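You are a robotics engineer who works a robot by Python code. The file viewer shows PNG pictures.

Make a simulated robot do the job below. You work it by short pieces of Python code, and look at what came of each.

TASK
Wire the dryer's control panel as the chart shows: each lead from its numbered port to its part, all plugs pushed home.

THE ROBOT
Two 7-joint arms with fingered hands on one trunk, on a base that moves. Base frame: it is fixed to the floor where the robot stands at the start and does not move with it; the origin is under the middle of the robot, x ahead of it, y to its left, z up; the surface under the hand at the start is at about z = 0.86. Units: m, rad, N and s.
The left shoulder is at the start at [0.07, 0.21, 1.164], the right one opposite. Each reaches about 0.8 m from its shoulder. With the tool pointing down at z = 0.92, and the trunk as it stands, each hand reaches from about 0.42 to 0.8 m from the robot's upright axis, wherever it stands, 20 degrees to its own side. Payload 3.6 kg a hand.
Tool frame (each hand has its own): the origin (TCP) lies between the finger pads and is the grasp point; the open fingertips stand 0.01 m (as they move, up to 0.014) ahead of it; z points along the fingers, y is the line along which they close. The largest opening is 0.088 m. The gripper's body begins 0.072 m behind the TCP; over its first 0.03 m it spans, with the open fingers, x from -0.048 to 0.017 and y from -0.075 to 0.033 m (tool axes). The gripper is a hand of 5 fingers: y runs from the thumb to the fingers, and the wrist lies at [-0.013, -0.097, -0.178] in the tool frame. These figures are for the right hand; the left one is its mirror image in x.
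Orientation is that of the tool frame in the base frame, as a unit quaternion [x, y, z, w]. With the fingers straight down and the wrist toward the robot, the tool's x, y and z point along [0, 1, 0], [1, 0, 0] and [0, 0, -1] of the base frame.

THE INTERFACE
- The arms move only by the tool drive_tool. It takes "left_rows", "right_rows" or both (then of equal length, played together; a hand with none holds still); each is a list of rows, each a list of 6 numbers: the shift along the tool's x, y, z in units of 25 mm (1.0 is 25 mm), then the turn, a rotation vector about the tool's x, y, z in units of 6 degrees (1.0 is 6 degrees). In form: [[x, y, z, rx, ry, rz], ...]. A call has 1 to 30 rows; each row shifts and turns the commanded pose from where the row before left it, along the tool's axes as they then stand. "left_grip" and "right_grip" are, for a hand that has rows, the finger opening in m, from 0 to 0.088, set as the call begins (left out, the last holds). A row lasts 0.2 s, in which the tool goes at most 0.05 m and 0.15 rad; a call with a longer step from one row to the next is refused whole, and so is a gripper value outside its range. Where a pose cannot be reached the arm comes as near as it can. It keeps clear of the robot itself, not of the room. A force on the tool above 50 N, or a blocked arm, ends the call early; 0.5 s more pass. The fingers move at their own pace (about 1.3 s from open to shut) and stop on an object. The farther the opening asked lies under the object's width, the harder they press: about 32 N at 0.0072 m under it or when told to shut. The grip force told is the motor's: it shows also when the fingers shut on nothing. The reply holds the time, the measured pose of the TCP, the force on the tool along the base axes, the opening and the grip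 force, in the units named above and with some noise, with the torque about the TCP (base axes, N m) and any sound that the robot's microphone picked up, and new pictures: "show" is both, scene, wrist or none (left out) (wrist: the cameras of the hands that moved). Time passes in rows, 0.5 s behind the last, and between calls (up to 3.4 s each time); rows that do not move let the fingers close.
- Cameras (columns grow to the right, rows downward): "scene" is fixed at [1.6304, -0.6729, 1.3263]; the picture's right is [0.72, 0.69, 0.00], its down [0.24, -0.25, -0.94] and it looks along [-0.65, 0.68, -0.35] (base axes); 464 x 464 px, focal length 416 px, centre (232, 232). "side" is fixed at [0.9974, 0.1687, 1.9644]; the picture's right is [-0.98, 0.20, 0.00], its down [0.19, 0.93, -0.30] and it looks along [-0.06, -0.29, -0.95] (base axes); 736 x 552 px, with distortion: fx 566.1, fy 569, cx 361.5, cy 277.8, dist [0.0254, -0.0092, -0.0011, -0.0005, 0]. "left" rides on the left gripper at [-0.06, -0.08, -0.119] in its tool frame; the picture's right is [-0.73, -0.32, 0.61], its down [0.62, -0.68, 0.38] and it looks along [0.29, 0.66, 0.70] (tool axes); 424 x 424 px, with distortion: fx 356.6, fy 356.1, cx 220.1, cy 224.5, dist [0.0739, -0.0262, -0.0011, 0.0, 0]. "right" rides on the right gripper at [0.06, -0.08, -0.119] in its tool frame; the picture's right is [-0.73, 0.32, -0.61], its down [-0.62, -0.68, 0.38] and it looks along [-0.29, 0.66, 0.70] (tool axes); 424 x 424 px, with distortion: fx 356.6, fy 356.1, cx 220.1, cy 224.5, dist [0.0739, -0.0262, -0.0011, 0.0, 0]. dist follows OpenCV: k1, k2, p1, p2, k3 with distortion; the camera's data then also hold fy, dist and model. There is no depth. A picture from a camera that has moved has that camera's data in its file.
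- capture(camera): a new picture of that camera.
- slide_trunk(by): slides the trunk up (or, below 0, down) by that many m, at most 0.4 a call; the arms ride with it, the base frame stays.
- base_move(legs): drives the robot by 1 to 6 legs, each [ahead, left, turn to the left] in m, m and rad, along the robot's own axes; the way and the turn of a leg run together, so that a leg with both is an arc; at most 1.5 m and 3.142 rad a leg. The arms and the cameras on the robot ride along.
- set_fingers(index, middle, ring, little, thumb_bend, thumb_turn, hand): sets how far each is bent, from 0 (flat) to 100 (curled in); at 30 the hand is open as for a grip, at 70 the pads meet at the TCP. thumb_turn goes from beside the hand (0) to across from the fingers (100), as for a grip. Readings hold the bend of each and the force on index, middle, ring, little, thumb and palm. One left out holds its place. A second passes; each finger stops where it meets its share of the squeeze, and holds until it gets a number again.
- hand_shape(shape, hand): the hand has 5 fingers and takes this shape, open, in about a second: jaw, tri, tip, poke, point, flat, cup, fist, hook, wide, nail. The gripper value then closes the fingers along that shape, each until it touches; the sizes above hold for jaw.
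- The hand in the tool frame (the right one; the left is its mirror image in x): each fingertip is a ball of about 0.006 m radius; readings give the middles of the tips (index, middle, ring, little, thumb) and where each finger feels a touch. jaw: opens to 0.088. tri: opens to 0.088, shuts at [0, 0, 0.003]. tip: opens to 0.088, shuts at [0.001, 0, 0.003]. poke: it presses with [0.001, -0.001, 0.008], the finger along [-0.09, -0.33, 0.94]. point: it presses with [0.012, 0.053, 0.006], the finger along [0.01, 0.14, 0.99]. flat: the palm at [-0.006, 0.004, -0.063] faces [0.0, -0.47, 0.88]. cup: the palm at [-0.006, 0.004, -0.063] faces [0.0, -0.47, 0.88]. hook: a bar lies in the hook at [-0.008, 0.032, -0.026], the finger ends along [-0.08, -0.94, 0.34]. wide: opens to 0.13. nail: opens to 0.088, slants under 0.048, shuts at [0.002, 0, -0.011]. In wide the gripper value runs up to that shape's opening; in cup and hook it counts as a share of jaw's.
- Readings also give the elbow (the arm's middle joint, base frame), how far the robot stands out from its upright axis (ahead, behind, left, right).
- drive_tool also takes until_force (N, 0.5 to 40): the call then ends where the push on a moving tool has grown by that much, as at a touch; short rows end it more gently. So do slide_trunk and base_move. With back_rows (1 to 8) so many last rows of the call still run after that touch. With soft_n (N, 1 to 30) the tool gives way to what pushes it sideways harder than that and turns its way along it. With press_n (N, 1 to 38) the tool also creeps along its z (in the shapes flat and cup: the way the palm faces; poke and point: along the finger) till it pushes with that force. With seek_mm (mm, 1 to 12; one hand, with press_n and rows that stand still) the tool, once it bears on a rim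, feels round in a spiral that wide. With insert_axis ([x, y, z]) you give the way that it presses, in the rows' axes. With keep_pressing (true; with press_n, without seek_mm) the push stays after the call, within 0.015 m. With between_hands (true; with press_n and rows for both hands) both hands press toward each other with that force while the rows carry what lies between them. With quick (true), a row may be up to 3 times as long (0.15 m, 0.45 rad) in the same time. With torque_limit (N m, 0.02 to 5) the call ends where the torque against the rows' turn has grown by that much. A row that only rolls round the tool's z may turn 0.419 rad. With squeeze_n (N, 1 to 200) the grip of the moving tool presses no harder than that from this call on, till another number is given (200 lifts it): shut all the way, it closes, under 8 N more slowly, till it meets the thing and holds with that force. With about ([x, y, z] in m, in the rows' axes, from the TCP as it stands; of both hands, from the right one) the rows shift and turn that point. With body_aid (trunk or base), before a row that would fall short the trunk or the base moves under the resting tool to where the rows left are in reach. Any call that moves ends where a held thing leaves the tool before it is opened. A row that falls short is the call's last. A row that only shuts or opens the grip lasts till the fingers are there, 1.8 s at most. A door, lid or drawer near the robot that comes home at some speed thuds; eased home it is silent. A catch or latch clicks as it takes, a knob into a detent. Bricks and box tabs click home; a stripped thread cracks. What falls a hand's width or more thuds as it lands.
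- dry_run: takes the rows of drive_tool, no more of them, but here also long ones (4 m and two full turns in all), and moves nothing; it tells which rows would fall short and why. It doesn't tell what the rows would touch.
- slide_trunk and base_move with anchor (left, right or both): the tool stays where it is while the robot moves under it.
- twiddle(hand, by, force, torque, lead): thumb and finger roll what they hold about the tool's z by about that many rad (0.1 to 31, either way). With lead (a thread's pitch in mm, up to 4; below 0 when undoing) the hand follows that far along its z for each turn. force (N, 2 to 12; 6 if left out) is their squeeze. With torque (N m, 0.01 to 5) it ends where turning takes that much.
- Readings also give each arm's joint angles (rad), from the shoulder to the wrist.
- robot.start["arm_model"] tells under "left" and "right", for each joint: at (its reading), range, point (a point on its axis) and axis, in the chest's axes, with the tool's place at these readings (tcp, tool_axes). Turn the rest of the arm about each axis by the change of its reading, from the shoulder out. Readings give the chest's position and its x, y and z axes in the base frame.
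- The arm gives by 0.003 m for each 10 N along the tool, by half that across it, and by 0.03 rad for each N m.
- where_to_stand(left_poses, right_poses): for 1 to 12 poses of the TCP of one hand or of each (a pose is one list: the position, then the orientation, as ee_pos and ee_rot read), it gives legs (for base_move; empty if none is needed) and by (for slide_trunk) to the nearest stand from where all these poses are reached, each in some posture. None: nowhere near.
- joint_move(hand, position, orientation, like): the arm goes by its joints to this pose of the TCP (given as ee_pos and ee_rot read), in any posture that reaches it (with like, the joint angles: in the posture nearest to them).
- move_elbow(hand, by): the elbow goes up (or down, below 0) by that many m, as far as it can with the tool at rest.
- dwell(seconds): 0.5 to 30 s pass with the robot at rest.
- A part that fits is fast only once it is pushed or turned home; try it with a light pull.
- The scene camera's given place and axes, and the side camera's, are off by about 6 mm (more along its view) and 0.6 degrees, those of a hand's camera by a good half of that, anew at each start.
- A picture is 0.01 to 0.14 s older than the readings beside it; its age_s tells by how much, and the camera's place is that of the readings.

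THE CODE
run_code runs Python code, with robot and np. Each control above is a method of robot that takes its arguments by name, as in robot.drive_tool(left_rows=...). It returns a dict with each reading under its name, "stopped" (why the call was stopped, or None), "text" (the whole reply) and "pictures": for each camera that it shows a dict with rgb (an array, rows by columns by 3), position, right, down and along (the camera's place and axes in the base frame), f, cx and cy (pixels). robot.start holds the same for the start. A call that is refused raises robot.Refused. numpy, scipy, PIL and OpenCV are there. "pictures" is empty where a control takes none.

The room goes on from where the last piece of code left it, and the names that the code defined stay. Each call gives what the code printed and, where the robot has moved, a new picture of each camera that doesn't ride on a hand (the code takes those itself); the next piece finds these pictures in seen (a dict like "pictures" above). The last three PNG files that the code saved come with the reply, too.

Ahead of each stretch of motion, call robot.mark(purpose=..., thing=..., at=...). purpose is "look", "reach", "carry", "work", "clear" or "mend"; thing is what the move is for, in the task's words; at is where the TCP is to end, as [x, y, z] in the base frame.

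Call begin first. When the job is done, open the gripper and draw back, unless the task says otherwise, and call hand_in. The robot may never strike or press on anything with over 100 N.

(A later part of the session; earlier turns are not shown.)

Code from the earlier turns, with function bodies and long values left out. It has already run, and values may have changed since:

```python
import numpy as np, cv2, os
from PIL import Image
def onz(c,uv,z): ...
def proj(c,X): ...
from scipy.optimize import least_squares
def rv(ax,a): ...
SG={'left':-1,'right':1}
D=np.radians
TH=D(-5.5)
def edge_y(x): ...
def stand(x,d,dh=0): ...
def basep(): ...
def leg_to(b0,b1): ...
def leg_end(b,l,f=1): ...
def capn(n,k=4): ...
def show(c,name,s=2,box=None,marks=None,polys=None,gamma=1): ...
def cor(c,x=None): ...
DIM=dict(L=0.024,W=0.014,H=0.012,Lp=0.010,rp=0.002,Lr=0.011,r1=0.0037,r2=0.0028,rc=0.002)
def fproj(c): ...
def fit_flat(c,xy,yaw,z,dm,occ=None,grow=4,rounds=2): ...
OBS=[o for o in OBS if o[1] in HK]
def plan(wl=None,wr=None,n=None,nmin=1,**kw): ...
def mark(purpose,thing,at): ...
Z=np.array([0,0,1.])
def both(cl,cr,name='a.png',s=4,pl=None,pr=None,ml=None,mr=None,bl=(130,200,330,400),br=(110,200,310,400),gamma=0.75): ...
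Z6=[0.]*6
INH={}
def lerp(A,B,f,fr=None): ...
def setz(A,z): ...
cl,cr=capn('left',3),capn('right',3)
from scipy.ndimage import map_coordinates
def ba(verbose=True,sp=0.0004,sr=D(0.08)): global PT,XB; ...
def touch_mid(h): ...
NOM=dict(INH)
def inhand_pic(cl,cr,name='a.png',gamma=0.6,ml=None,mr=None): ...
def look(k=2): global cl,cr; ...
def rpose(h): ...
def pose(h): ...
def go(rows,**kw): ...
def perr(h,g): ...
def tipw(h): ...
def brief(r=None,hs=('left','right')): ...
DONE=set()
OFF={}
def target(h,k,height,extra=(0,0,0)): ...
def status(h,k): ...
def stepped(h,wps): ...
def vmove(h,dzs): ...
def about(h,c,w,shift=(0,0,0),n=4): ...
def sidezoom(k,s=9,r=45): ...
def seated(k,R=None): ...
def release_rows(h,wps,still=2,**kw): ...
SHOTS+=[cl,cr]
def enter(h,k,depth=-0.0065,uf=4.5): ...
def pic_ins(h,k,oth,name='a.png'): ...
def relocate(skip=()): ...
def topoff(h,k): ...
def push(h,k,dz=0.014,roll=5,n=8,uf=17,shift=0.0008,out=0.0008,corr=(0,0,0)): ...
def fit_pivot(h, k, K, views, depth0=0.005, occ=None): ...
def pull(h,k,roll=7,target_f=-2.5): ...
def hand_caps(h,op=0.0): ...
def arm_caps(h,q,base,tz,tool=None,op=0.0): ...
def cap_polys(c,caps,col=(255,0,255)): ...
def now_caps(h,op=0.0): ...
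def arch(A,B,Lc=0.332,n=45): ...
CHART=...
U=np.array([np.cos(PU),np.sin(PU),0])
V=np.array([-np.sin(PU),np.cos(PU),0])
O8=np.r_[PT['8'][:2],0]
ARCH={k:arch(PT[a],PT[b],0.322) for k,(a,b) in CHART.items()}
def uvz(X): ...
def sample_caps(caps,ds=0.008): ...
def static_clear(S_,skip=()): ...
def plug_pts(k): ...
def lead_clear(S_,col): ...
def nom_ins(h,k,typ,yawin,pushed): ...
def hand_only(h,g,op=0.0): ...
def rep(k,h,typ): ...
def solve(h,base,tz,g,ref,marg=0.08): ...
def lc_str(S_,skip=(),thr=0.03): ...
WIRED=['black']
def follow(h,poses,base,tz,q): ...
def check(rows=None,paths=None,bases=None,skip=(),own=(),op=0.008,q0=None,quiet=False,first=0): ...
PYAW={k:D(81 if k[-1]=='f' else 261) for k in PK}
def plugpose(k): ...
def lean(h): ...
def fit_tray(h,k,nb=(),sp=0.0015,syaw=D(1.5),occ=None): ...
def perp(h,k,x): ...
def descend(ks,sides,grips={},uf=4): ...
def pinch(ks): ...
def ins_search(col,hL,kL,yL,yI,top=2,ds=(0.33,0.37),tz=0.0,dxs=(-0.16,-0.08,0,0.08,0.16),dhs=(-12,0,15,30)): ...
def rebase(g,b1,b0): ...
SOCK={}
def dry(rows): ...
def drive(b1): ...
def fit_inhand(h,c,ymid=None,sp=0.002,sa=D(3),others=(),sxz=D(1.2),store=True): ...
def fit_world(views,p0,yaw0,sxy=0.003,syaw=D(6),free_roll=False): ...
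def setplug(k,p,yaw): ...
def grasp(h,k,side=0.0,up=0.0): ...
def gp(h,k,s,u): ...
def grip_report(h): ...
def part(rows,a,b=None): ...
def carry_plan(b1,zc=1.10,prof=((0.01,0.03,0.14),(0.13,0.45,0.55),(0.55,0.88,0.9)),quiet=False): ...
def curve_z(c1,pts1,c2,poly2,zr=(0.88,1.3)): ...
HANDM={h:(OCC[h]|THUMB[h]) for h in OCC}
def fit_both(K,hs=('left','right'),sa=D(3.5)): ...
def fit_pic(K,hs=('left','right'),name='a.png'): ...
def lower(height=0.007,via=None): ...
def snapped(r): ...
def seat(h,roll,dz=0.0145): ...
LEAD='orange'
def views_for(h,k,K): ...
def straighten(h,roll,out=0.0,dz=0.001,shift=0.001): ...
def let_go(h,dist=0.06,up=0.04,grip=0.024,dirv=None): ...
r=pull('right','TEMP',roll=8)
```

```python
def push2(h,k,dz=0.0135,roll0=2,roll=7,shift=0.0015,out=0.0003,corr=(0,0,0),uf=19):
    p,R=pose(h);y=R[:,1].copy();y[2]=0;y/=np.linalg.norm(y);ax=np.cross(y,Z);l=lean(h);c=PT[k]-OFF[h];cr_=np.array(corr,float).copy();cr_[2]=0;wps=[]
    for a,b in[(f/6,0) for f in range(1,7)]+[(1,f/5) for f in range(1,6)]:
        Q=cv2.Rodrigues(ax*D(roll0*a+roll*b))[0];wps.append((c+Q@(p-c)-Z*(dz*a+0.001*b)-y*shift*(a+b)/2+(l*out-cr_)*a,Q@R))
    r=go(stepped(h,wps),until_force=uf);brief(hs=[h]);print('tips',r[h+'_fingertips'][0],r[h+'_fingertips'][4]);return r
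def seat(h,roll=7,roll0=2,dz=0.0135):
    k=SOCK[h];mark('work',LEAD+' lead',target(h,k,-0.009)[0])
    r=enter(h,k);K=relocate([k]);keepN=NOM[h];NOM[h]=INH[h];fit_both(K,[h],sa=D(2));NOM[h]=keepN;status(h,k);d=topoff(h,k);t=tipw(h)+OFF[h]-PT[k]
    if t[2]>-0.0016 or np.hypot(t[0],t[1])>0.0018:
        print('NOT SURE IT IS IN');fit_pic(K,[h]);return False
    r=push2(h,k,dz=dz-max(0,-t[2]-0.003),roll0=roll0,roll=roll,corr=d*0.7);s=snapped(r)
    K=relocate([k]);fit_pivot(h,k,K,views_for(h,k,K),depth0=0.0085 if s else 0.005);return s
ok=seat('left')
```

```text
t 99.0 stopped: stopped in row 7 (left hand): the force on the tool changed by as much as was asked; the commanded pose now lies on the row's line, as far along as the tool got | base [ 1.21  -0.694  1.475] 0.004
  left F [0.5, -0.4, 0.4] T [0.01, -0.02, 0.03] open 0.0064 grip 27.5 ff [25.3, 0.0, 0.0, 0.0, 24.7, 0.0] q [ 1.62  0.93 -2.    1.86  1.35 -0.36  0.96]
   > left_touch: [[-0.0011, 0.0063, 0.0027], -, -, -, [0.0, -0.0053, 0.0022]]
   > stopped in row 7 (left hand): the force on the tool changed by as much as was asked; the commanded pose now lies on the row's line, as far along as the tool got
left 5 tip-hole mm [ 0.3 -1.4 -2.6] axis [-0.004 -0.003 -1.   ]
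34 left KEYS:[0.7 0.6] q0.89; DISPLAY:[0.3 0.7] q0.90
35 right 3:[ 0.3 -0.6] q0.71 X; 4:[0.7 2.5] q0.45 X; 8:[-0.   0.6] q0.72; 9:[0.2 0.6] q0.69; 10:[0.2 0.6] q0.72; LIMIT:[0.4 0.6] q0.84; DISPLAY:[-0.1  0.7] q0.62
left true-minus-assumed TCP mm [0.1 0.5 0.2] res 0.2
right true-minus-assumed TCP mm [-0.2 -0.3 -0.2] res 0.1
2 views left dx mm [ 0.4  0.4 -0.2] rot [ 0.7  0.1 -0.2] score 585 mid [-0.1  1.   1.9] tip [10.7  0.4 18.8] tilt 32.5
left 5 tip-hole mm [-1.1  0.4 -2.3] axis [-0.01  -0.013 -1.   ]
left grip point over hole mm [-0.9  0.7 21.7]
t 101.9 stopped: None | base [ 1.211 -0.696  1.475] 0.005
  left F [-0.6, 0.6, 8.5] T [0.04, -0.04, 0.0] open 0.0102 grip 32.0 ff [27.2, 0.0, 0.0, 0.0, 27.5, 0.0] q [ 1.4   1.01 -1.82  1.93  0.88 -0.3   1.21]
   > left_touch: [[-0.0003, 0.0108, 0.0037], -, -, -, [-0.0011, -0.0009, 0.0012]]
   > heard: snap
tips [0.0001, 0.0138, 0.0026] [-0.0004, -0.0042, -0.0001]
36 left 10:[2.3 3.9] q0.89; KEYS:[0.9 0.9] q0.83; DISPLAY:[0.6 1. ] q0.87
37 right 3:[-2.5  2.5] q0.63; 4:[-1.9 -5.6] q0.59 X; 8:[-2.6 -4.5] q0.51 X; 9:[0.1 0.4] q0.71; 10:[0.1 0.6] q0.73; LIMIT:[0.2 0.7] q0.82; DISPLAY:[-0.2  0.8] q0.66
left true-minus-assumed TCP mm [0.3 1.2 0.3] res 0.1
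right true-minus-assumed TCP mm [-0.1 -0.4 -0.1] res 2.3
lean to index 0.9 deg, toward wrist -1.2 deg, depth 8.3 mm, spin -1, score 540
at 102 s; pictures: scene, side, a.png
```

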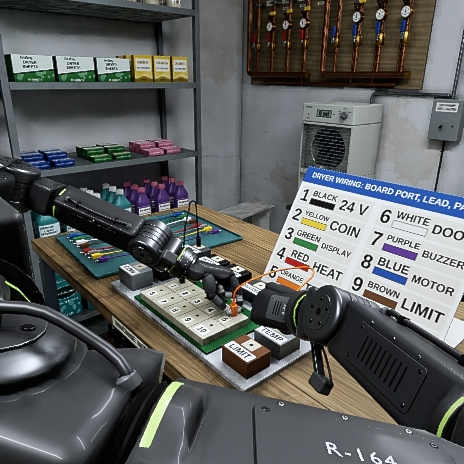

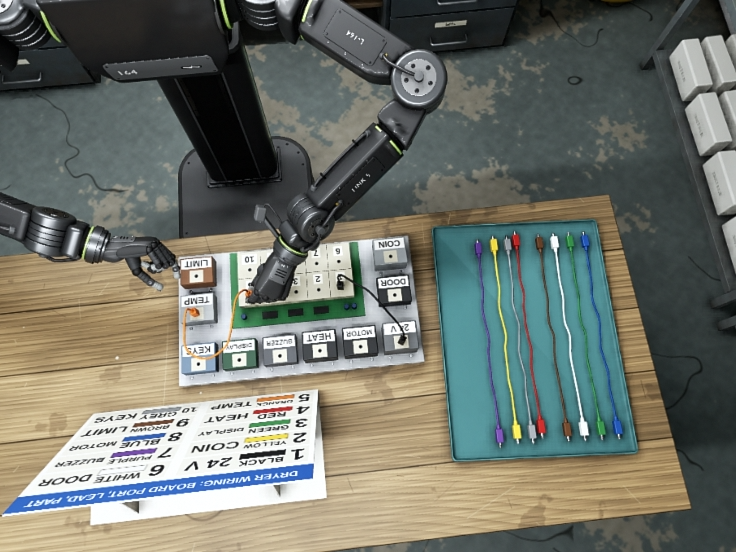

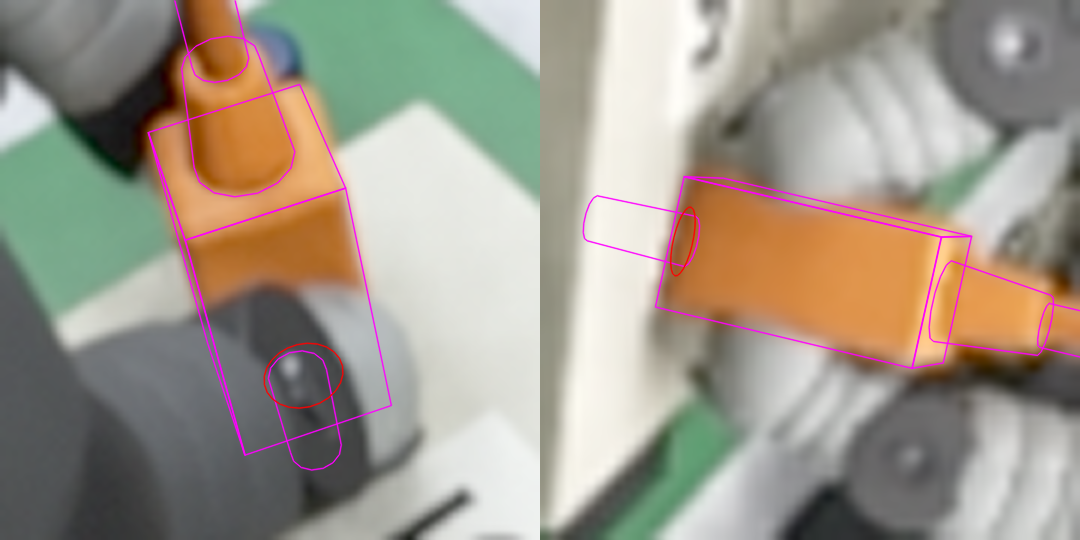

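```python
OBS[:]=[o for o in OBS if o[0]!=37]
mark('work','orange lead',pose('left')[0]+Z*0.006)
r=pull('left','5',roll=6)
if r['left_wrist_force'][2]<-1.0:
    l=lean('left');let_go('left',dist=0.05,up=0.06,dirv=(l-V*0.6)/np.linalg.norm(l-V*0.6));WIRED.append('orange')
def colmask(c,col):
    hsv=cv2.cvtColor(np.clip(c['rgb'],0,255).astype(np.uint8),cv2.COLOR_RGB2HSV);h,s,v=[hsv[...,i].astype(int) for i in range(3)]
    if col=='black':
        g=c['rgb'].mean(2).astype(np.float32);return (cv2.morphologyEx(g,cv2.MORPH_BLACKHAT,np.ones((7,7),np.uint8))>35)&(v<110)
    if col in('white','grey'):
        g=c['rgb'].mean(2).astype(np.float32);k=np.ones((5,5),np.uint8);return ((cv2.morphologyEx(g,cv2.MORPH_TOPHAT,k)>22)|(cv2.morphologyEx(g,cv2.MORPH_BLACKHAT,k)>22)&(col=='grey'))&(s<50)&(v>(200 if col=='white' else 90))
    lo,hi,sm,vm={'orange':(8,21,125,120),'yellow':(23,34,110,130),'green':(50,72,110,60),'red':(172,4,130,70),'purple':(126,148,80,60),'blue':(104,120,130,70),'brown':(5,16,95,50)}[col]
    m=((h>=lo)&(h<=hi)) if lo<hi else((h>=lo)|(h<=hi));m&=(s>sm)&(v>vm)
    if col=='brown':m&=v<175
    return m
from scipy.special import comb
TT=np.linspace(0,1,60);BZ=np.array([comb(5,i)*TT**i*(1-TT)**(5-i) for i in range(6)]).T
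def fit_cord(col,cams,show_=True):
    a,b=[PT[k]+Z*0.031 for k in CHART[col]];e=b-a;e[2]=0;e/=np.linalg.norm(e);n=np.cross(Z,e)
    DT=[]
    for c in cams:
        m=colmask(c,col)
        if c['name'] in HANDM:m&=~HANDM[c['name']]
        DT.append((fproj(cor(c)),cv2.distanceTransform((~m).astype(np.uint8),cv2.DIST_L2,3),cor(c)))
    def cv_(x): return BZ@np.array([a,a+Z*x[0],a+x[1:4],b+x[4:7],b+Z*x[7],b])
    def res(x,cap_):
        C_=cv_(x);out=[]
        for f,dt,k in DT:
            q=f(C_);ok=((C_-k['position'])@k['along']>0.6*np.linalg.norm(C_-k['position'],axis=1))&(q[:,0]>0)&(q[:,1]>0)&(q[:,0]<dt.shape[1]-1)&(q[:,1]<dt.shape[0]-1)
            d=map_coordinates(dt,[q[:,1],q[:,0]],order=1,mode='nearest');out.append(np.where(ok,cap_*np.tanh(d/cap_),cap_*0.7))
        Ls=np.linalg.norm(np.diff(C_,axis=0),axis=1).sum()
        return np.r_[np.concatenate(out),(Ls-0.322)/0.001,(x[0]-0.06)/0.01,(x[7]-0.06)/0.01,(x[1:4]-x[4:7])/0.03]
    best=None
    for ang in(-75,-50,-25,0,25,50,75):
        d=Z*np.cos(D(ang))+n*np.sin(D(ang));x=np.r_[0.06,d*0.165+e*0.02,d*0.165-e*0.02,0.06]
        for cp in(12,3): s=least_squares(res,x,args=(cp,),x_scale=0.01,diff_step=None,max_nfev=25);x=s.x
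        if best is None or s.cost<best.cost:best=s
    C_=cv_(best.x);sl=np.r_[0,np.cumsum(np.linalg.norm(np.diff(C_,axis=0),axis=1))];ARCH[col]=np.array([np.interp(np.linspace(0,sl[-1],45),sl,C_[:,i]) for i in range(3)]).T
    print(col,'cost',round(best.cost),'mid uvz',np.round(uvz(ARCH[col][22]),3),'top',round(ARCH[col][:,2].max(),3))
def panel_pic(cs,cc,name='a.png',cols=None):
    pl=lambda c:[(proj(cor(c),ARCH[k]),(255,0,255)) for k in (WIRED if cols is None else cols)]
    a=show(cs,None,3,(150,200,450,400),polys=pl(cs),gamma=0.8);b=show(cc,None,3,(100,180,360,380),polys=pl(cc),gamma=0.8);Image.fromarray(np.hstack([a,b])).save(name)
```

```text
t 103.7 stopped: None | base [ 1.212 -0.694  1.475] 0.005
  left F [0.8, 3.8, -4.0] T [0.01, -0.01, 0.04] open 0.0076 grip 30.6 ff [21.3, 0.0, 0.0, 0.0, 18.0, 0.1] q [ 1.56  0.96 -1.95  1.89  1.19 -0.33  1.06]
   > left_touch: [[-0.0008, 0.0071, 0.0027], -, -, -, [0.0011, -0.0047, 0.0013]]
tips [-0.0007, 0.0094, 0.0026] [0.0012, -0.0088, 0.002]
t 107.2 stopped: None | base [ 1.21  -0.695  1.475] 0.004
  left F [1.2, 0.8, -0.1] T [0.0, 0.02, -0.01] open 0.0239 grip 0.1 ff [0.0, 0.0, 0.0, 0.0, 0.0, 0.1] q [ 1.72  1.16 -1.96  2.01  1.53 -0.43  0.74]
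at 107 s; pictures: scene, side
```

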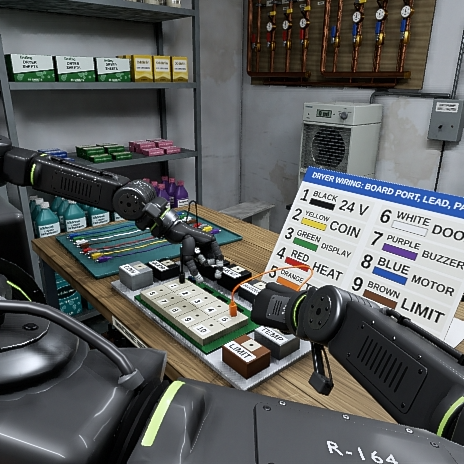

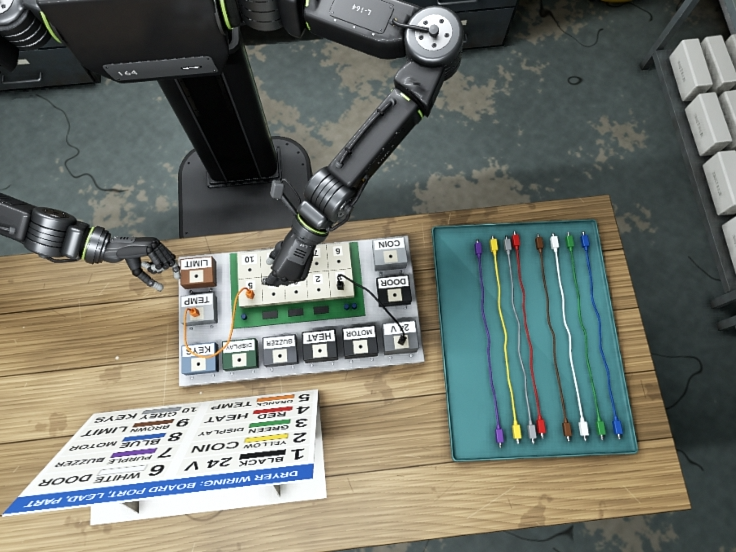

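```python
cs=capn('side',3);cc=capn('scene',3);look(2)
fit_cord('orange',[cs,cc,cl]);fit_cord('black',[cs,cc]);panel_pic(cs,cc)
for yl in(20,40,55): ins_search('green','right','DISPLAY',yl,90,top=1,ds=(0.325,0.36),dhs=(0,15,30))
for yl in(40,55,70): ins_search('green','left','DISPLAY',yl,90,top=1,ds=(0.325,0.36),dhs=(15,30,42))
```

```text
orange cost 344 mid uvz [0.13  0.174 0.975] top 0.996
black cost 27 mid uvz [-0.132  0.112  1.057] top 1.059
rL DISPLAY 20, lI 3 90: n27 mg 0.36 d0.36 dx0.16 dh0 [ 1.253 -0.688  1.475] hands 138 st 11KEYS 23plate | L  | I 
rL DISPLAY 40, lI 3 90: n26 mg 0.44 d0.36 dx0.08 dh15 [ 1.173 -0.68   1.737] hands 143 st 17KEYS 23plate | L  | I 
rL DISPLAY 55, lI 3 90: n15 mg 0.30 d0.325 dx0.16 dh15 [ 1.256 -0.653  1.737] hands 144 st 17KEYS 23plate | L  | I 
lL DISPLAY 40, rI 3 90: n18 mg 0.48 d0.36 dx-0.08 dh15 [ 1.013 -0.665  1.213] hands 77 st 18BUZZER 23plate | L 1:-24 | I 
lL DISPLAY 55, rI 3 90: n17 mg 0.43 d0.325 dx-0.16 dh30 [ 0.936 -0.622  0.951] hands 100 st 17BUZZER 23plate | L 1:-22 | I 
lL DISPLAY 70, rI 3 90: n7 mg 0.19 d0.325 dx-0.16 dh42 [ 0.936 -0.622  0.742] hands 125 st 16BUZZER 23plate | L 1:-24 | I
at 107 s; pictures: a.png
```

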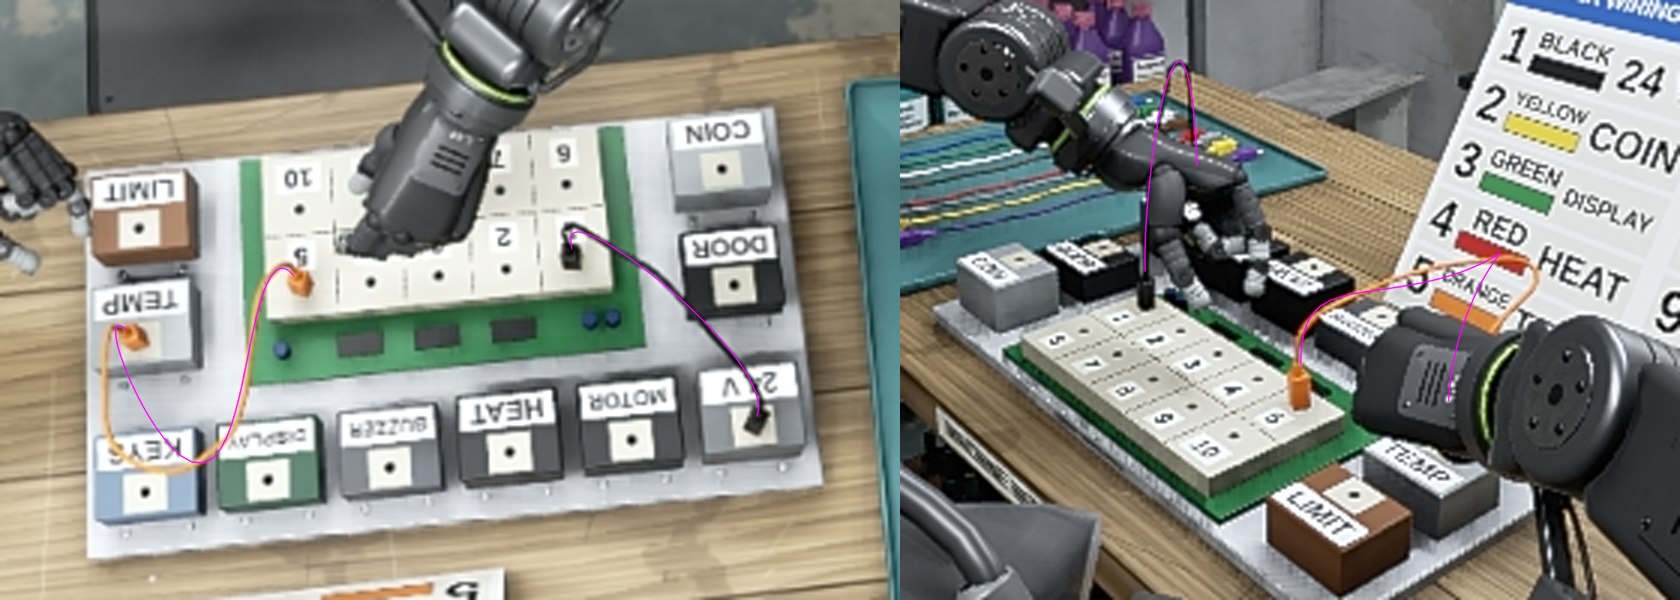

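```python
from scipy.interpolate import CubicSpline
NN=11;SPL=CubicSpline(np.linspace(0,1,NN),np.eye(NN))(np.linspace(0,1,67))
def resamp(C_,n):
    sl=np.r_[0,np.cumsum(np.linalg.norm(np.diff(C_,axis=0),axis=1))];return np.array([np.interp(np.linspace(0,sl[-1],n),sl,C_[:,i]) for i in range(3)]).T
def leaning(col,ang):
    A=arch(PT[CHART[col][0]],PT[CHART[col][1]],0.322,60);a,b=A[0],A[-1];e=b-a;e[2]=0;e/=np.linalg.norm(e);n=np.cross(Z,e)
    s=np.linspace(0,0.322,60);root=np.minimum(s,0.322-s);zb=a[2]+(b[2]-a[2])*((A-a)@e)/((b-a)@e);hgt=A[:,2]-zb
    hs=np.linspace(0,0.16,80);th=D(ang)*(1-np.exp(-hs/0.035));up=np.cumsum(np.cos(th))*(hs[1]);sd=np.cumsum(np.sin(th))*hs[1]
    C_=A.copy();C_[:,2]=zb+np.interp(hgt,hs,up-up[0]);return C_+np.outer(np.interp(hgt,hs,sd),n)
def fit_cord(col,cams,inits=None):
    a,b=[PT[k]+Z*0.031 for k in CHART[col]];DT=[]
    for c in cams:
        m=colmask(c,col)
        if c['name'] in HANDM:m&=~HANDM[c['name']]
        DT.append((fproj(cor(c)),cv2.distanceTransform((~m).astype(np.uint8),cv2.DIST_L2,3),cor(c)))
    def res(x,cap_):
        N_=np.vstack([a,x.reshape(-1,3),b]);C_=SPL@N_;out=[]
        for f,dt,k in DT:
            q=f(C_);ok=((C_-k['position'])@k['along']>0.6*np.linalg.norm(C_-k['position'],axis=1))&(q[:,0]>0)&(q[:,1]>0)&(q[:,0]<dt.shape[1]-1)&(q[:,1]<dt.shape[0]-1)
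            d=map_coordinates(dt,[q[:,1],q[:,0]],order=1,mode='nearest');out.append(np.where(ok,cap_*np.tanh(d/cap_),cap_*0.7))
        E=np.vstack([a-Z*0.025,N_,b-Z*0.025])
        return np.r_[np.concatenate(out),(np.linalg.norm(np.diff(N_,axis=0),axis=1)-0.0319)/0.0007,np.diff(E,2,axis=0).ravel()/0.009,np.diff(E,3,axis=0).ravel()/0.009]
    best=None
    for I_ in (inits or [ARCH[col]]+[leaning(col,g) for g in(-110,-80,-45,-20,20,45,80,110)]):
        x=resamp(I_,NN)[1:-1].ravel()
        for cp in(8,2.5): s=least_squares(res,x,args=(cp,),x_scale=0.01,max_nfev=15);x=s.x
        if best is None or s.cost<best.cost:best=s
    ARCH[col]=resamp(SPL@np.vstack([a,best.x.reshape(-1,3),b]),45)
    print(col,'cost',round(best.cost),'mid uvz',np.round(uvz(ARCH[col][22]),3),'top',round(ARCH[col][:,2].max(),3))
fit_cord('orange',[cs,cc]);panel_pic(cs,cc);print(np.round(uvz(ARCH['orange'][::4]),3))
for yl in(20,40,55): ins_search('green','right','DISPLAY',yl,90,top=1,ds=(0.325,0.36),dhs=(0,15,30))
for yl in(0,20,40): ins_search('grey','right','KEYS',yl,90,top=1,ds=(0.325,0.36),dhs=(0,15,30))
```

```text
orange cost 218 mid uvz [0.135 0.17  0.98 ] top 1.006
[[0.088 0.054 0.925]
 [0.092 0.056 0.954]
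 [0.1   0.079 0.97 ]
 [0.106 0.108 0.974]
 [0.11  0.137 0.972]
 [0.124 0.162 0.975]
 [0.148 0.169 0.987]
 [0.169 0.154 1.001]
 [0.18  0.128 1.005]
 [0.18  0.103 0.989]
 [0.184 0.089 0.963]
 [0.19  0.081 0.936]]
rL DISPLAY 20, lI 3 90: n27 mg 0.36 d0.36 dx0.16 dh0 [ 1.253 -0.688  1.475] hands 138 st 11KEYS 23plate | L  | I 
rL DISPLAY 40, lI 3 90: n26 mg 0.44 d0.36 dx0.08 dh15 [ 1.173 -0.68   1.737] hands 143 st 17KEYS 23plate | L  | I 
rL DISPLAY 55, lI 3 90: n15 mg 0.30 d0.325 dx0.16 dh15 [ 1.256 -0.653  1.737] hands 144 st 17KEYS 23plate | L  | I 
rL KEYS 0, lI 10 90: n9 mg 0.15 d0.325 dx-0.16 dh30 [ 1.015 -0.63   1.998] hands 139 st 27plate 23plate | L  | I 
rL KEYS 20, lI 10 90: n21 mg 0.33 d0.36 dx-0.08 dh15 [ 1.091 -0.673  1.737] hands 173 st 27plate 23plate | L  | I 
rL KEYS 40, lI 10 90: n20 mg 0.41 d0.36 dx0.08 dh30 [ 1.251 -0.688  1.998] hands 179 st 27plate 23plate | L  | I
at 107 s; pictures: a.png
```

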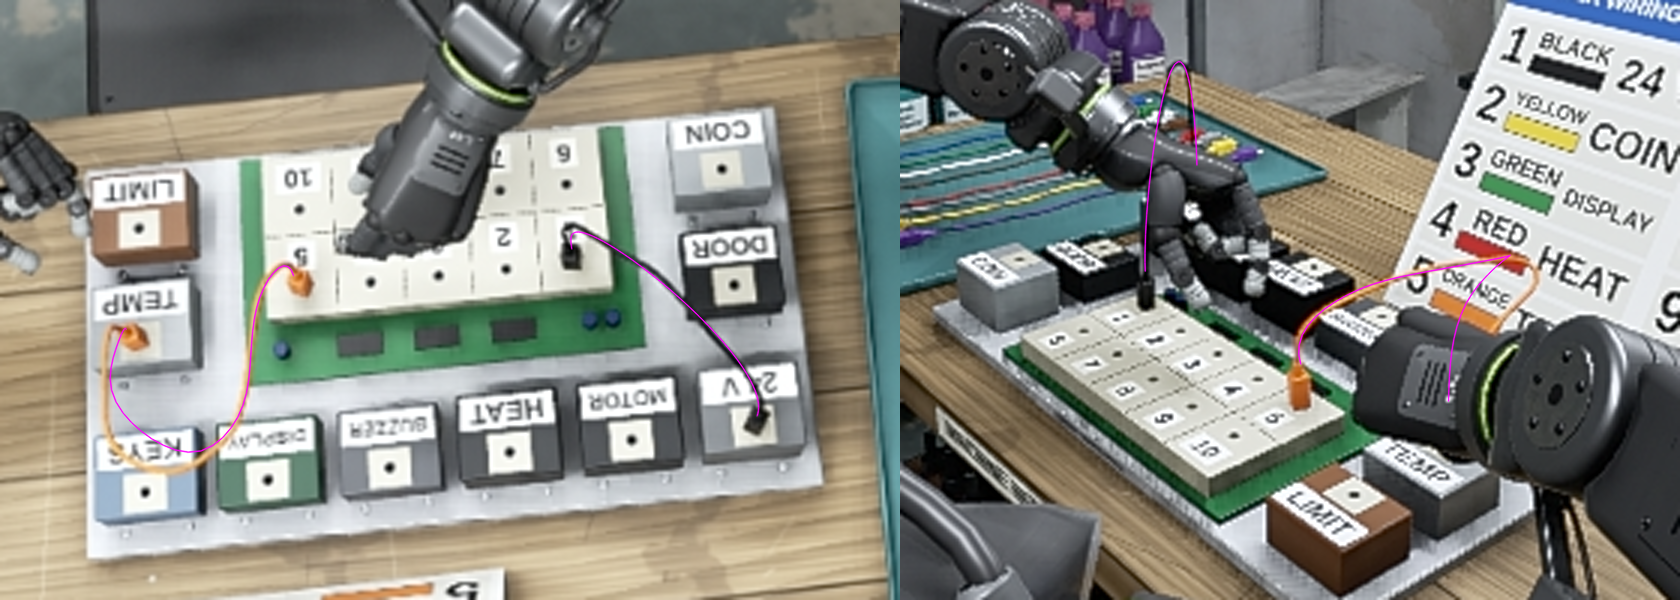

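```python
def fromuvz(A): A=np.array(A,float);return O8+np.outer(A[:,0],U)+np.outer(A[:,1],V)+np.outer(A[:,2],Z)
sp_=np.array([(215,452),(170,473),(125,465),(105,430),(105,380)])/3+[150,200]
mid=uvz(onz(cor(cs),sp_,0.992));print(np.round(mid,3))
ARCH['orange']=resamp(fromuvz([(0.088,0.054,0.925),(0.091,0.056,0.954),(0.10,0.078,0.975),(0.108,0.12,0.986),(0.114,0.15,0.99)]+list(mid)+[(0.188,0.088,0.968),(0.19,0.081,0.936)]),45)
TN=D(41)
def travel_plan(ks,b1,sides,zt=1.10,pre={},still=0,reach=0.56):
    b0=basep()[0];W={};G={h:grasp(h,k,sides[h],0.022) for h,k in ks.items()};T={}
    fw=np.array([np.cos(b1[2]),np.sin(b1[2]),0])
    for h in('left','right'):
        p,R=G[h];a=(p-np.r_[b1[:2],0])@fw;T[h]=(np.r_[(p-fw*(a-np.clip(a,0.44,reach)))[:2],zt],R)
        if ks[h][-1]=='n': T[h]=(T[h][0],R@rv([0,1,0],-SG[h]*D(20)))
        t=rebase(T[h],b1,b0);st=pre[h][-1] if h in pre else pose(h);W[h]=list(pre.get(h,[]))+[setz(lerp(st,t,0.35,0.3),zt-0.03),t]
    rows=plan(W['left'],W['right']);rows={k:[Z6]*still+v for k,v in rows.items()};print('-- up');q=check(rows,first=still+2,own=tuple(SOCK.values())+('board',))
    leg=leg_to(b0,b1);bs=[leg_end(b0,leg,f) for f in np.linspace(0,1,14)]
    print('-- drive',np.round(leg,3),'least edge distance',round(min((edge_y(b[0])-b[1])*np.cos(TH) for b in bs),3));q=check(paths={h:[rebase(W[h][-1],b0,b) for b in bs] for h in W},bases=bs,q0=q)
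    print('-- down');check(paths={h:[lerp(T[h],G[h],f) for f in np.linspace(0,1,10)]+[grasp(h,ks[h],sides[h])] for h in W},bases=[b1]*11,q0=q)
    dry(plan(*[W[h]+[rebase(G[h],b1,b0),rebase(grasp(h,ks[h],sides[h]),b1,b0)] for h in('left','right')],v=0.045,w=0.14,ease=False));return rows
KS={'left':'greenn','right':'greenf'};SIDES={'left':0.0,'right':0.0}
BT=stand(PT['greenn'][0]-0.01,0.33,D(12));print(BT)
rows=travel_plan(KS,BT,SIDES)
```

```text
[[0.124 0.175 0.992]
 [0.149 0.184 0.992]
 [0.175 0.177 0.992]
 [0.186 0.156 0.992]
 [0.186 0.126 0.992]]
[ 0.4591 -0.5817  1.6842]
-- up
left: ik 0 static 127 LIMIT/index@2
right: ik 0 static 92 LIMIT/index@2 
hands 12@14
-- drive [0.12  0.751 0.209] least edge distance 0.325
left: ik 0 static 178 COIN/thumb@7
right: ik 0 static 172 24V/index@8 
hands 12@5
-- down
left: ik 7 static 0 table/thumb@10
right: ik 0 static -1 table/index@10 
hands 12@0
dry 17 rows: left hand would fall short: row 17 (row 17: joint 5, 6 at its end (1 is at the shoulder); short by 0.022 m and 0.017 rad; no clear posture reaches the last pose from here; it does with the base 0.0 m ahead and -0.1 to the left; it does with the tool turned by [0.122, -0.192, 0.122] rad about the base axes; with body_aid the robot looks for a place from which the rows are in reach)
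at 107 s; pictures: scene, side
```

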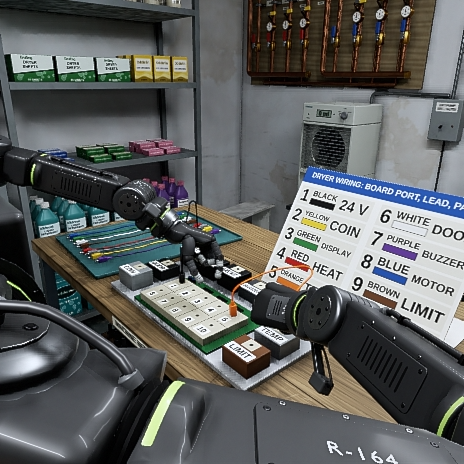

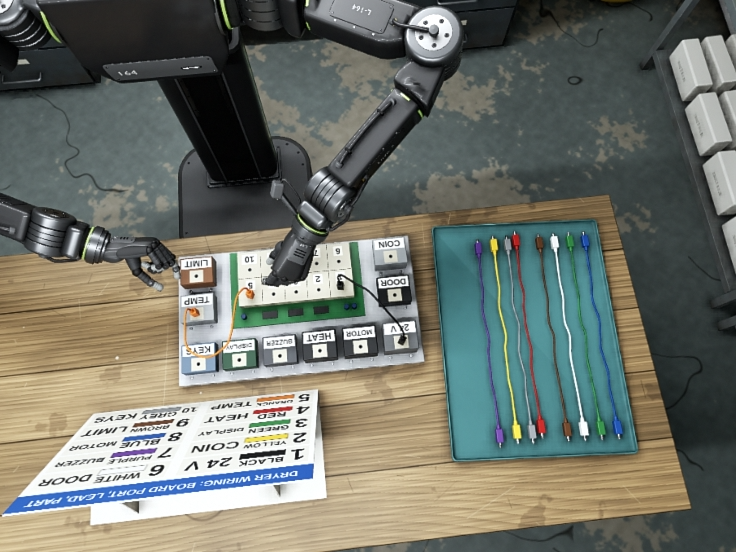

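```python
def tray_search(ks,top=3,ds=(0.315,0.33),tz=0.0,dxs=(-0.08,-0.04,0,0.04,0.08,0.12),dhs=(0,4,8,12)):
    hf=[h for h in ks if ks[h][-1]=='f'][0];hn=[h for h in ks if ks[h][-1]=='n'][0];out=[]
    for d in ds:
        for dx in dxs:
            for dh in dhs:
                b=stand(PT[ks[hn]][0]+dx*SG[hf],d,D(dh)*SG[hf]);gf,gn_=grasp(hf,ks[hf]),grasp(hn,ks[hn])
                q1,e1=solve(hf,b,tz,gf,'far',0.05);q2,e2=solve(hn,b,tz,gn_,'near',0.05)
                if max(e1,e2)>0.001:continue
                q3,e3=solve(hn,b,tz,gn_,'near',0.15);q4,e4=solve(hn,b,tz,gn_,'near',0.25)
                m2=0.25 if e4<0.001 else 0.15 if e3<0.001 else 0.05
                out.append((min((q1[3]-0.35)*0.6,m2)+(d-0.33),d,dx,dh,b,q1,q2,m2))
    out.sort(key=lambda t:-t[0])
    for s,d,dx,dh,b,q1,q2,m2 in out[:top]:
        S_=sample_caps(arm_caps(hf,q1,b,tz,gf,0.01)+arm_caps(hn,q2,b,tz,gn_,0.01))
        print(f'score {s:.2f} d{d} dx{dx} dh{dh}',np.round(b,3),f'far elbow {q1[3]:.2f} near margin {m2} q2 {q2[1]:.2f} |',lc_str(S_,[c for c in CHART if c not in WIRED],0.001))
    return [o[4] for o in out]
for tn in(37,41):
    TN=D(tn);print(tn);bs=tray_search(KS)
```

```text
37
score 0.13 d0.315 dx-0.08 dh4 [ 0.391 -0.56   1.545] far elbow 0.64 near margin 0.15 q2 0.06 | 
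score 0.13 d0.315 dx-0.08 dh8 [ 0.391 -0.56   1.614] far elbow 0.81 near margin 0.15 q2 -0.07 | 
score 0.13 d0.315 dx-0.04 dh8 [ 0.431 -0.564  1.614] far elbow 0.79 near margin 0.15 q2 0.06 | 
41
score 0.13 d0.315 dx-0.08 dh4 [ 0.391 -0.56   1.545] far elbow 0.64 near margin 0.15 q2 0.02 | 
score 0.13 d0.315 dx-0.04 dh4 [ 0.431 -0.564  1.545] far elbow 0.60 near margin 0.15 q2 0.14 | 
score 0.07 d0.315 dx0 dh4 [ 0.471 -0.568  1.545] far elbow 0.49 near margin 0.15 q2 0.25 |
at 107 s; pictures: none, as the robot has not moved
```

```python
def travel_plan(ks,b1,sides,zt=1.10,pre={},still=0,reach=0.57):
    b0=basep()[0];W={};G={h:grasp(h,k,sides[h],0.022) for h,k in ks.items()};T={}
    fw=np.array([np.cos(b1[2]),np.sin(b1[2]),0]);lf=np.cross(Z,fw)
    for h in('left','right'):
        p,R=G[h];a=(p-np.r_[b1[:2],0])@fw;T[h]=(np.r_[(p-fw*(a-np.clip(a,0.44,reach))-lf*SG[h]*0.05)[:2],zt],R)
        if ks[h][-1]=='n': T[h]=(T[h][0],R@rv([0,1,0],-SG[h]*D(20)))
        t=rebase(T[h],b1,b0);st=pre[h][-1] if h in pre else pose(h);W[h]=list(pre.get(h,[]))+[setz(lerp(st,t,0.35,0.3),zt-0.03),t]
    rows=plan(W['left'],W['right']);rows={k:[Z6]*still+v for k,v in rows.items()};print('-- up');q=check(rows,first=still+2,own=tuple(SOCK.values())+('board',))
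    leg=leg_to(b0,b1);bs=[leg_end(b0,leg,f) for f in np.linspace(0,1,14)]
    print('-- drive',np.round(leg,3),'least edge distance',round(min((edge_y(b[0])-b[1])*np.cos(TH) for b in bs),3));q=check(paths={h:[rebase(W[h][-1],b0,b) for b in bs] for h in W},bases=bs,q0=q)
    print('-- down');check(paths={h:[lerp(T[h],G[h],f) for f in np.linspace(0,1,10)]+[grasp(h,ks[h],sides[h])] for h in W},bases=[b1]*11,q0=q)
    dry(plan(*[W[h]+[rebase(G[h],b1,b0),rebase(grasp(h,ks[h],sides[h]),b1,b0)] for h in('left','right')],v=0.04,w=0.14,ease=False));return rows
TN=D(40);BT=stand(PT['greenn'][0]-0.025,0.305,D(5));print(BT)
rows=travel_plan(KS,BT,SIDES)
```

```text
[ 0.4465 -0.5554  1.5621]
-- up
left: ik 0 static 139 LIMIT/index@2
right: ik 0 static 92 LIMIT/index@2 
hands 80@13
-- drive [0.099 0.77  0.087] least edge distance 0.305
left: ik 0 static 178 COIN/thumb@6
right: ik 0 static 172 24V/index@8 
hands 80@11
-- down
left: ik 0 static 0 table/thumb@10
right: ik 0 static -1 table/index@10 
hands 75@1
dry 17 rows: every row is in reach
at 107 s; pictures: scene, side
```

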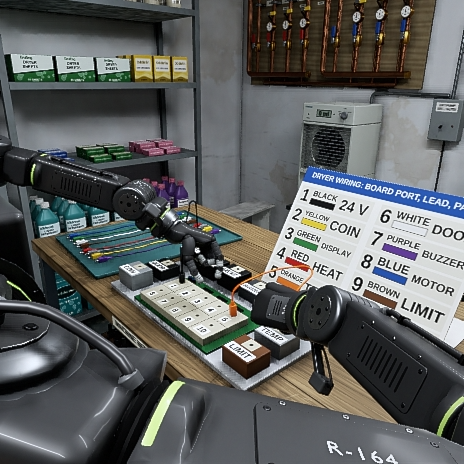

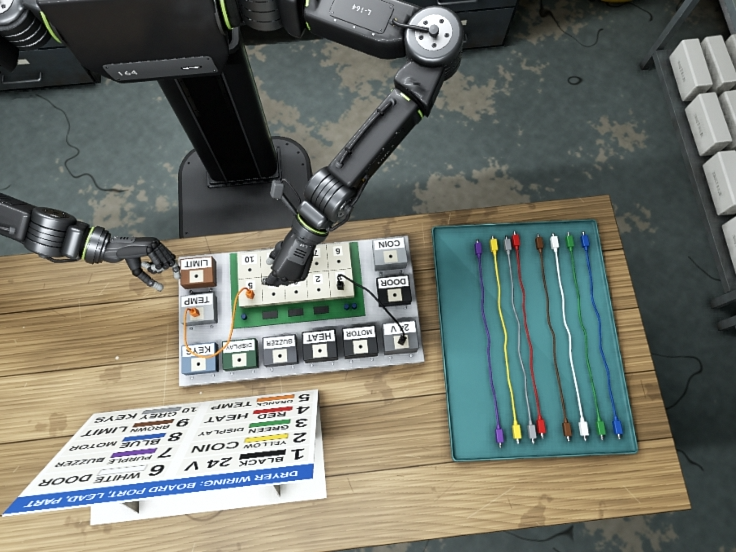

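```python
SIDE0={}
def tray_check(cs,cols):
    for col in cols:
        s=col+': '
        for e in'nf':
            k=col+e
            if k not in SIDE0: SIDE0[k]=fit_flat(cor(SHOTS[3]),PT[k][:2],PYAW[k],0.8692,DIM,grow=2,rounds=2)[0]
            x,er=fit_flat(cor(cs),PT[k][:2],PYAW[k],0.8692,DIM,grow=2,rounds=2);d=x-SIDE0[k]
            s+=f'{e} {np.round(d[:2]*1000,1)} {np.degrees(d[2]):.0f}deg; '
        print(s)
tray_check(cs,['purple','yellow','grey','red','brown','white','green','blue'])
LEAD='green'
def to_tray(rows,b1,ks,sides,grip):
    G={h:grasp(h,k,sides[h],0.022) for h,k in ks.items()};mark('reach',LEAD+' lead',G['right'][0])
    r=go(rows);brief()
    if r['stopped']:return
    r=drive(b1)
    if r['stopped']:return
    W={h:[setz(lerp(pose(h),G[h],0.9,0.95),0.93),G[h]] for h in G};rows=plan(W['left'],W['right']);check(rows);
    r=go(rows,left_grip=grip['left'],right_grip=grip['right']);brief()
    for h in G:perr(h,G[h])
def tray_look(ks,nbs):
    ims=[]
    for h,k in ks.items():
        a,x=fit_tray(h,k,[n+k[-1] for n in nbs]);perp(h,k,x);ims.append(a)
    Image.fromarray(np.hstack(ims)).save('a.png')
to_tray(rows,BT,KS,SIDES,{'left':0.016,'right':0.016});tray_look(KS,['white','blue'])
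```

```text
purple: n [-1.5 -1. ] -1deg; f [-0.9 -0.1] -1deg; 
yellow: n [ 0.1 -0.3] 0deg; f [0. 0.] -0deg; 
grey: n [-0.  -0.1] -0deg; f [-0. -0.] -0deg; 
red: n [ 0.4 -0.1] 1deg; f [-0.   0.1] -0deg; 
brown: n [ 0.6 -0.4] -2deg; f [0.  0.1] 1deg; 
white: n [ 0.1 -0.2] 0deg; f [0.2 0. ] -0deg; 
green: n [-0.  -0.4] -1deg; f [-0.1  0. ] -0deg; 
blue: n [ 1.6 -0.4] -2deg; f [-0.1  0.1] -0deg; 
t 111.5 stopped: None | base [ 1.21  -0.694  1.475] 0.002
  left F [0.1, -0.1, -0.3] T [0.01, 0.0, -0.01] open 0.0239 grip 0.0 ff [0.0, 0.1, 0.1, 0.0, 0.0, 0.0] q [ 1.78  0.45 -1.58  1.48  2.41 -1.36 -0.6 ]
  right F [-0.4, 0.5, -0.3] T [0.02, 0.01, 0.01] open 0.0249 grip 0.1 ff [0.0, 0.0, 0.0, 0.1, 0.0, 0.1] q [ 1.74  1.04 -1.57  2.05  1.19 -0.73 -0.49]
t 115.8 stopped: None | base [ 0.441 -0.558  1.577] 0.004
  left F [0.2, -0.1, -0.2] T [0.0, -0.01, 0.0] open 0.0239 grip 0.0 ff [0.0, 0.0, 0.0, 0.1, 0.0, 0.1] q [ 1.78  0.46 -1.58  1.48  2.41 -1.35 -0.6 ]
  right F [1.4, 0.5, -0.8] T [0.02, 0.03, 0.01] open 0.0249 grip 0.1 ff [0.1, 0.0, 0.1, 0.0, 0.0, 0.0] q [ 1.74  1.04 -1.57  2.05  1.2  -0.73 -0.49]
left: ik 0 static 22 table/thumb@9
right: ik 0 static 21 table/index@9 
hands 73@1
t 118.4 stopped: None | base [ 0.44  -0.557  1.577] 0.005
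  left F [0.2, 0.3, -0.2] T [0.01, -0.03, 0.0] open 0.0153 grip 0.0 ff [0.1, 0.0, 0.0, 0.0, 0.1, 0.0] q [ 1.35  0.16 -1.7   1.12  2.39 -1.33 -0.75]
  right F [0.1, -0.2, 0.9] T [0.01, 0.01, 0.01] open 0.0162 grip 0.1 ff [0.1, 0.0, 0.0, 0.1, 0.1, 0.0] q [ 1.27  0.38 -1.47  0.82  1.77 -0.37 -1.57]
left err mm [-0.7 -0.2 -0.1] deg [-0.17 -0.09 -0.08] read-cam [-2.   0.3 -0.2] elbow [0.2053, -0.1879, 1.0962]
right err mm [-0.2  1.6 -0.4] deg [-0.05  0.01  0.18] read-cam [ 0.7  1.4 -0.3] elbow [0.7338, -0.2064, 1.0813]
left greenn seen at mm [ 0.2 -1.2 -0.2] yaw -0.8 score 455
left offset [-0.  -1.1  0.2]
right greenf seen at mm [ 0.4 -2.4  1.7] yaw -0.5 score 752
right offset [-0.5 -0.3  0.9]
at 118 s; pictures: scene, side, a.png
```

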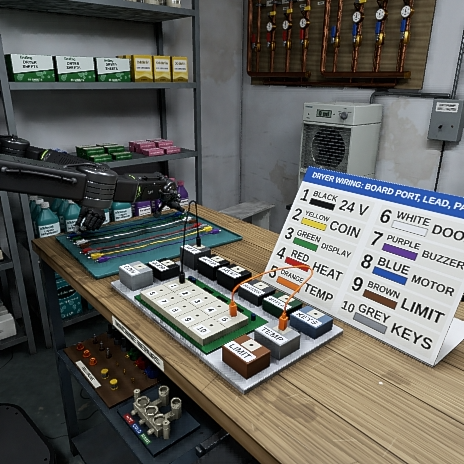

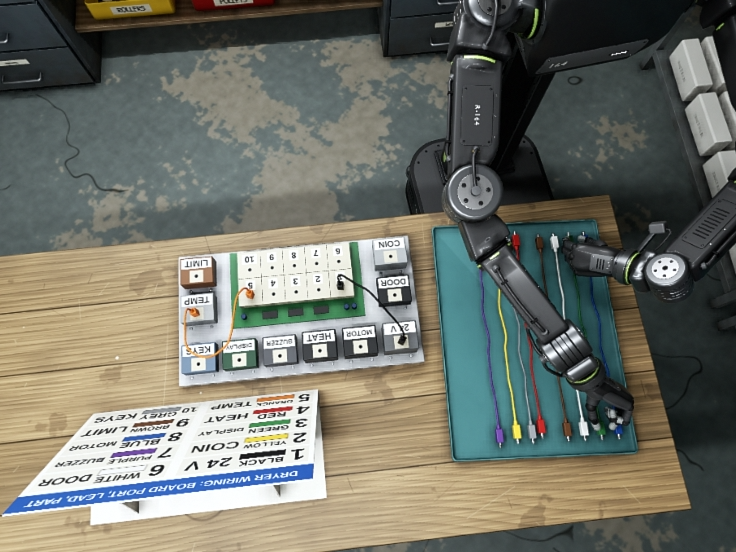

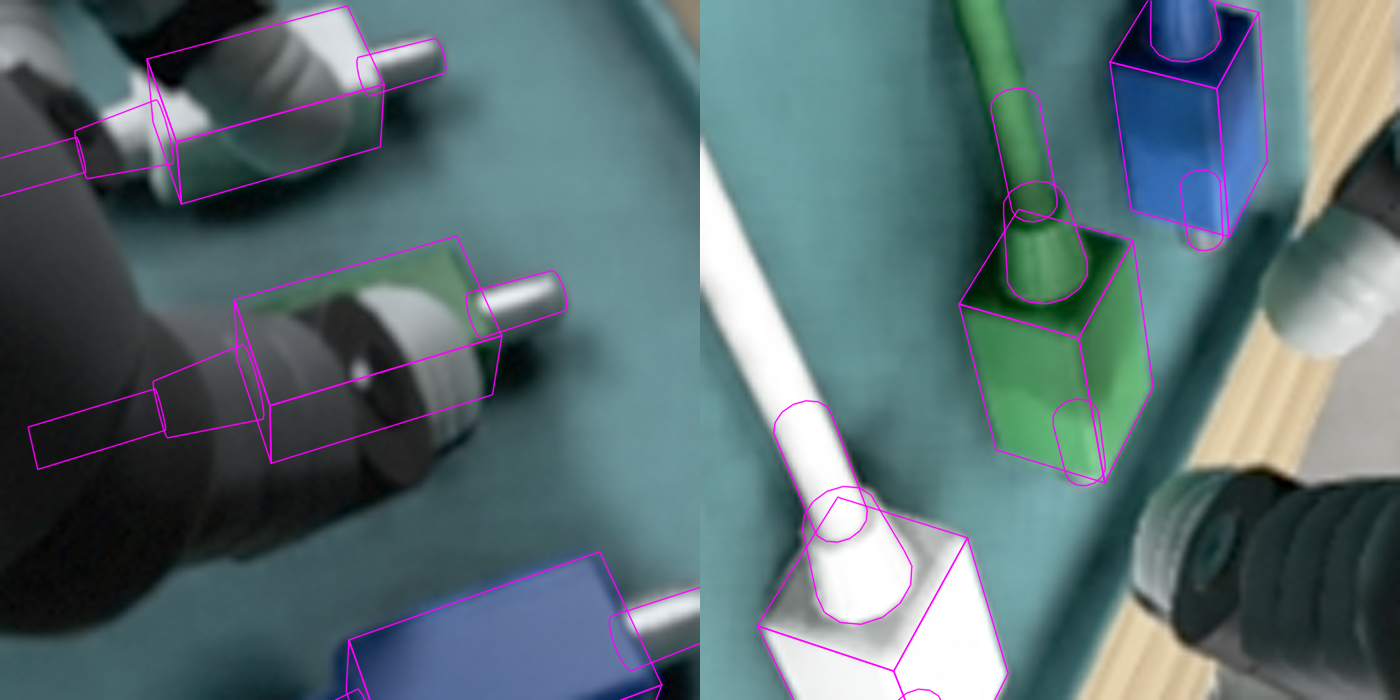

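```python
DIM.update(L=0.0236,Lp=0.0085,Lr=0.0085)
def pinch(ks):
    r=go({h+'_rows':[Z6] for h in ks},squeeze_n=14,**{h+'_grip':0.0 for h in ks});brief()
    for h,k in ks.items():
        p,R=pose(h);p=p+OFF[h];c,Rp=plugpose(k);pt=R.T@(np.r_[c[:2],0.8692]-p);Rt=R.T@Rp
        a=Rt[:,0].copy();a[1]=0;a/=np.linalg.norm(a);y=np.array([0,np.sign(Rt[1,1]),0]);Rt=np.c_[a,y,np.cross(a,y)]
        t=touch_mid(h);print(h,'plug was at y',round(pt[1]*1000,1),end='; ');pt[1]=t[1] if t is not None else 0
        INH[h]=(pt,Rt);NOM[h]=INH[h];print('in hand',np.round(pt*1000,1),'tilt',round(np.degrees(np.arctan2(a[0],a[2])),1));grip_report(h)
    return r
def take(ks,sides,grips={}):
    mark('reach',LEAD+' lead',grasp('right',ks['right'])[0]);r=descend(ks,sides,grips)
    dz={h:pose(h)[0][2]+OFF[h][2]-grasp(h,ks[h])[0][2] for h in ks};print('above grasp mm',{h:round(v*1000,1) for h,v in dz.items()})
    if all(v<0.0016 for v in dz.values()):
        pinch(ks);look(2);inhand_pic(cl,cr,gamma=0.55);return True
    both(cl,cr,gamma=0.55);return False
SIDES={'left':-0.0007,'right':0.0005}
ok=take(KS,SIDES)
```

```text
t 120.8 stopped: stopped in row 6 (left hand): the force on the tool changed by as much as was asked; the commanded pose now lies on the row's line, as far along as the tool got | base [ 0.44  -0.558  1.577] 0.005
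  left F [-0.7, -0.3, 0.2] T [0.04, 0.05, 0.0] open 0.0175 grip 0.1 ff [0.1, 0.0, 0.0, 0.0, 0.6, 0.0] q [ 1.31  0.15 -1.7   1.08  2.37 -1.33 -0.78]
  right F [0.1, 0.5, 0.1] T [0.01, 0.01, 0.01] open 0.0162 grip 0.1 ff [0.0, 0.0, 0.0, 0.2, 0.5, 0.0] q [ 1.22  0.36 -1.44  0.79  1.77 -0.35 -1.6 ]
   > left_touch: [-, -, -, -, [0.0046, -0.016, 0.0091]]
   > right_touch: [-, -, -, -, [0.003, -0.0168, 0.01]]
   > stopped in row 6 (left hand): the force on the tool changed by as much as was asked; the commanded pose now lies on the row's line, as far along as the tool got
left err mm [ 0.2 -0.3  0.8] deg [-0.21  0.05 -0.05] read-cam [-1.   1.3 -0.2] elbow [0.2101, -0.1913, 1.0853]
right err mm [-1.8 -1.5 -0. ] deg [ 0.06 -0.06 -0.29] read-cam [-0.   1.9 -1. ] elbow [0.7271, -0.2047, 1.0693]
above grasp mm {'left': np.float64(0.8), 'right': np.float64(-0.0)}
t 122.2 stopped: None | base [ 0.44  -0.558  1.577] 0.006
  left F [-0.3, 0.2, 1.8] T [0.0, 0.01, -0.02] open 0.0083 grip 6.7 ff [5.0, 0.1, 0.0, 0.1, 6.6, 0.0] q [ 1.31  0.15 -1.71  1.08  2.37 -1.33 -0.78]
  right F [0.0, -0.3, 2.0] T [0.04, 0.02, 0.01] open 0.0084 grip 13.8 ff [13.8, 0.0, 0.0, 0.0, 11.6, 0.1] q [ 1.22  0.36 -1.44  0.79  1.77 -0.35 -1.6 ]
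   > left_mean force: [-0.2, 0.18, 1.17]
   > left_touch: [[-0.0007, 0.0066, 0.003], -, -, -, [0.0003, -0.0074, 0.0027]]
   > right_mean force: [0.01, -0.15, 0.73]
   > right_touch: [[0.0009, 0.0069, 0.0042], -, -, -, [0.0, -0.0061, 0.0018]]
left plug was at y 1.6; in hand [-1.3 -0.4  5.7] tilt -49.9
left contacts: index lower than thumb by -0.5 mm; heights over mat [7.4 7. ]
right plug was at y -1.1; in hand [-2.1  0.4  8. ] tilt -39.9
right contacts: index lower than thumb by 2.2 mm; heights over mat [6.5 8.7]
at 122 s; pictures: scene, side, a.png
```

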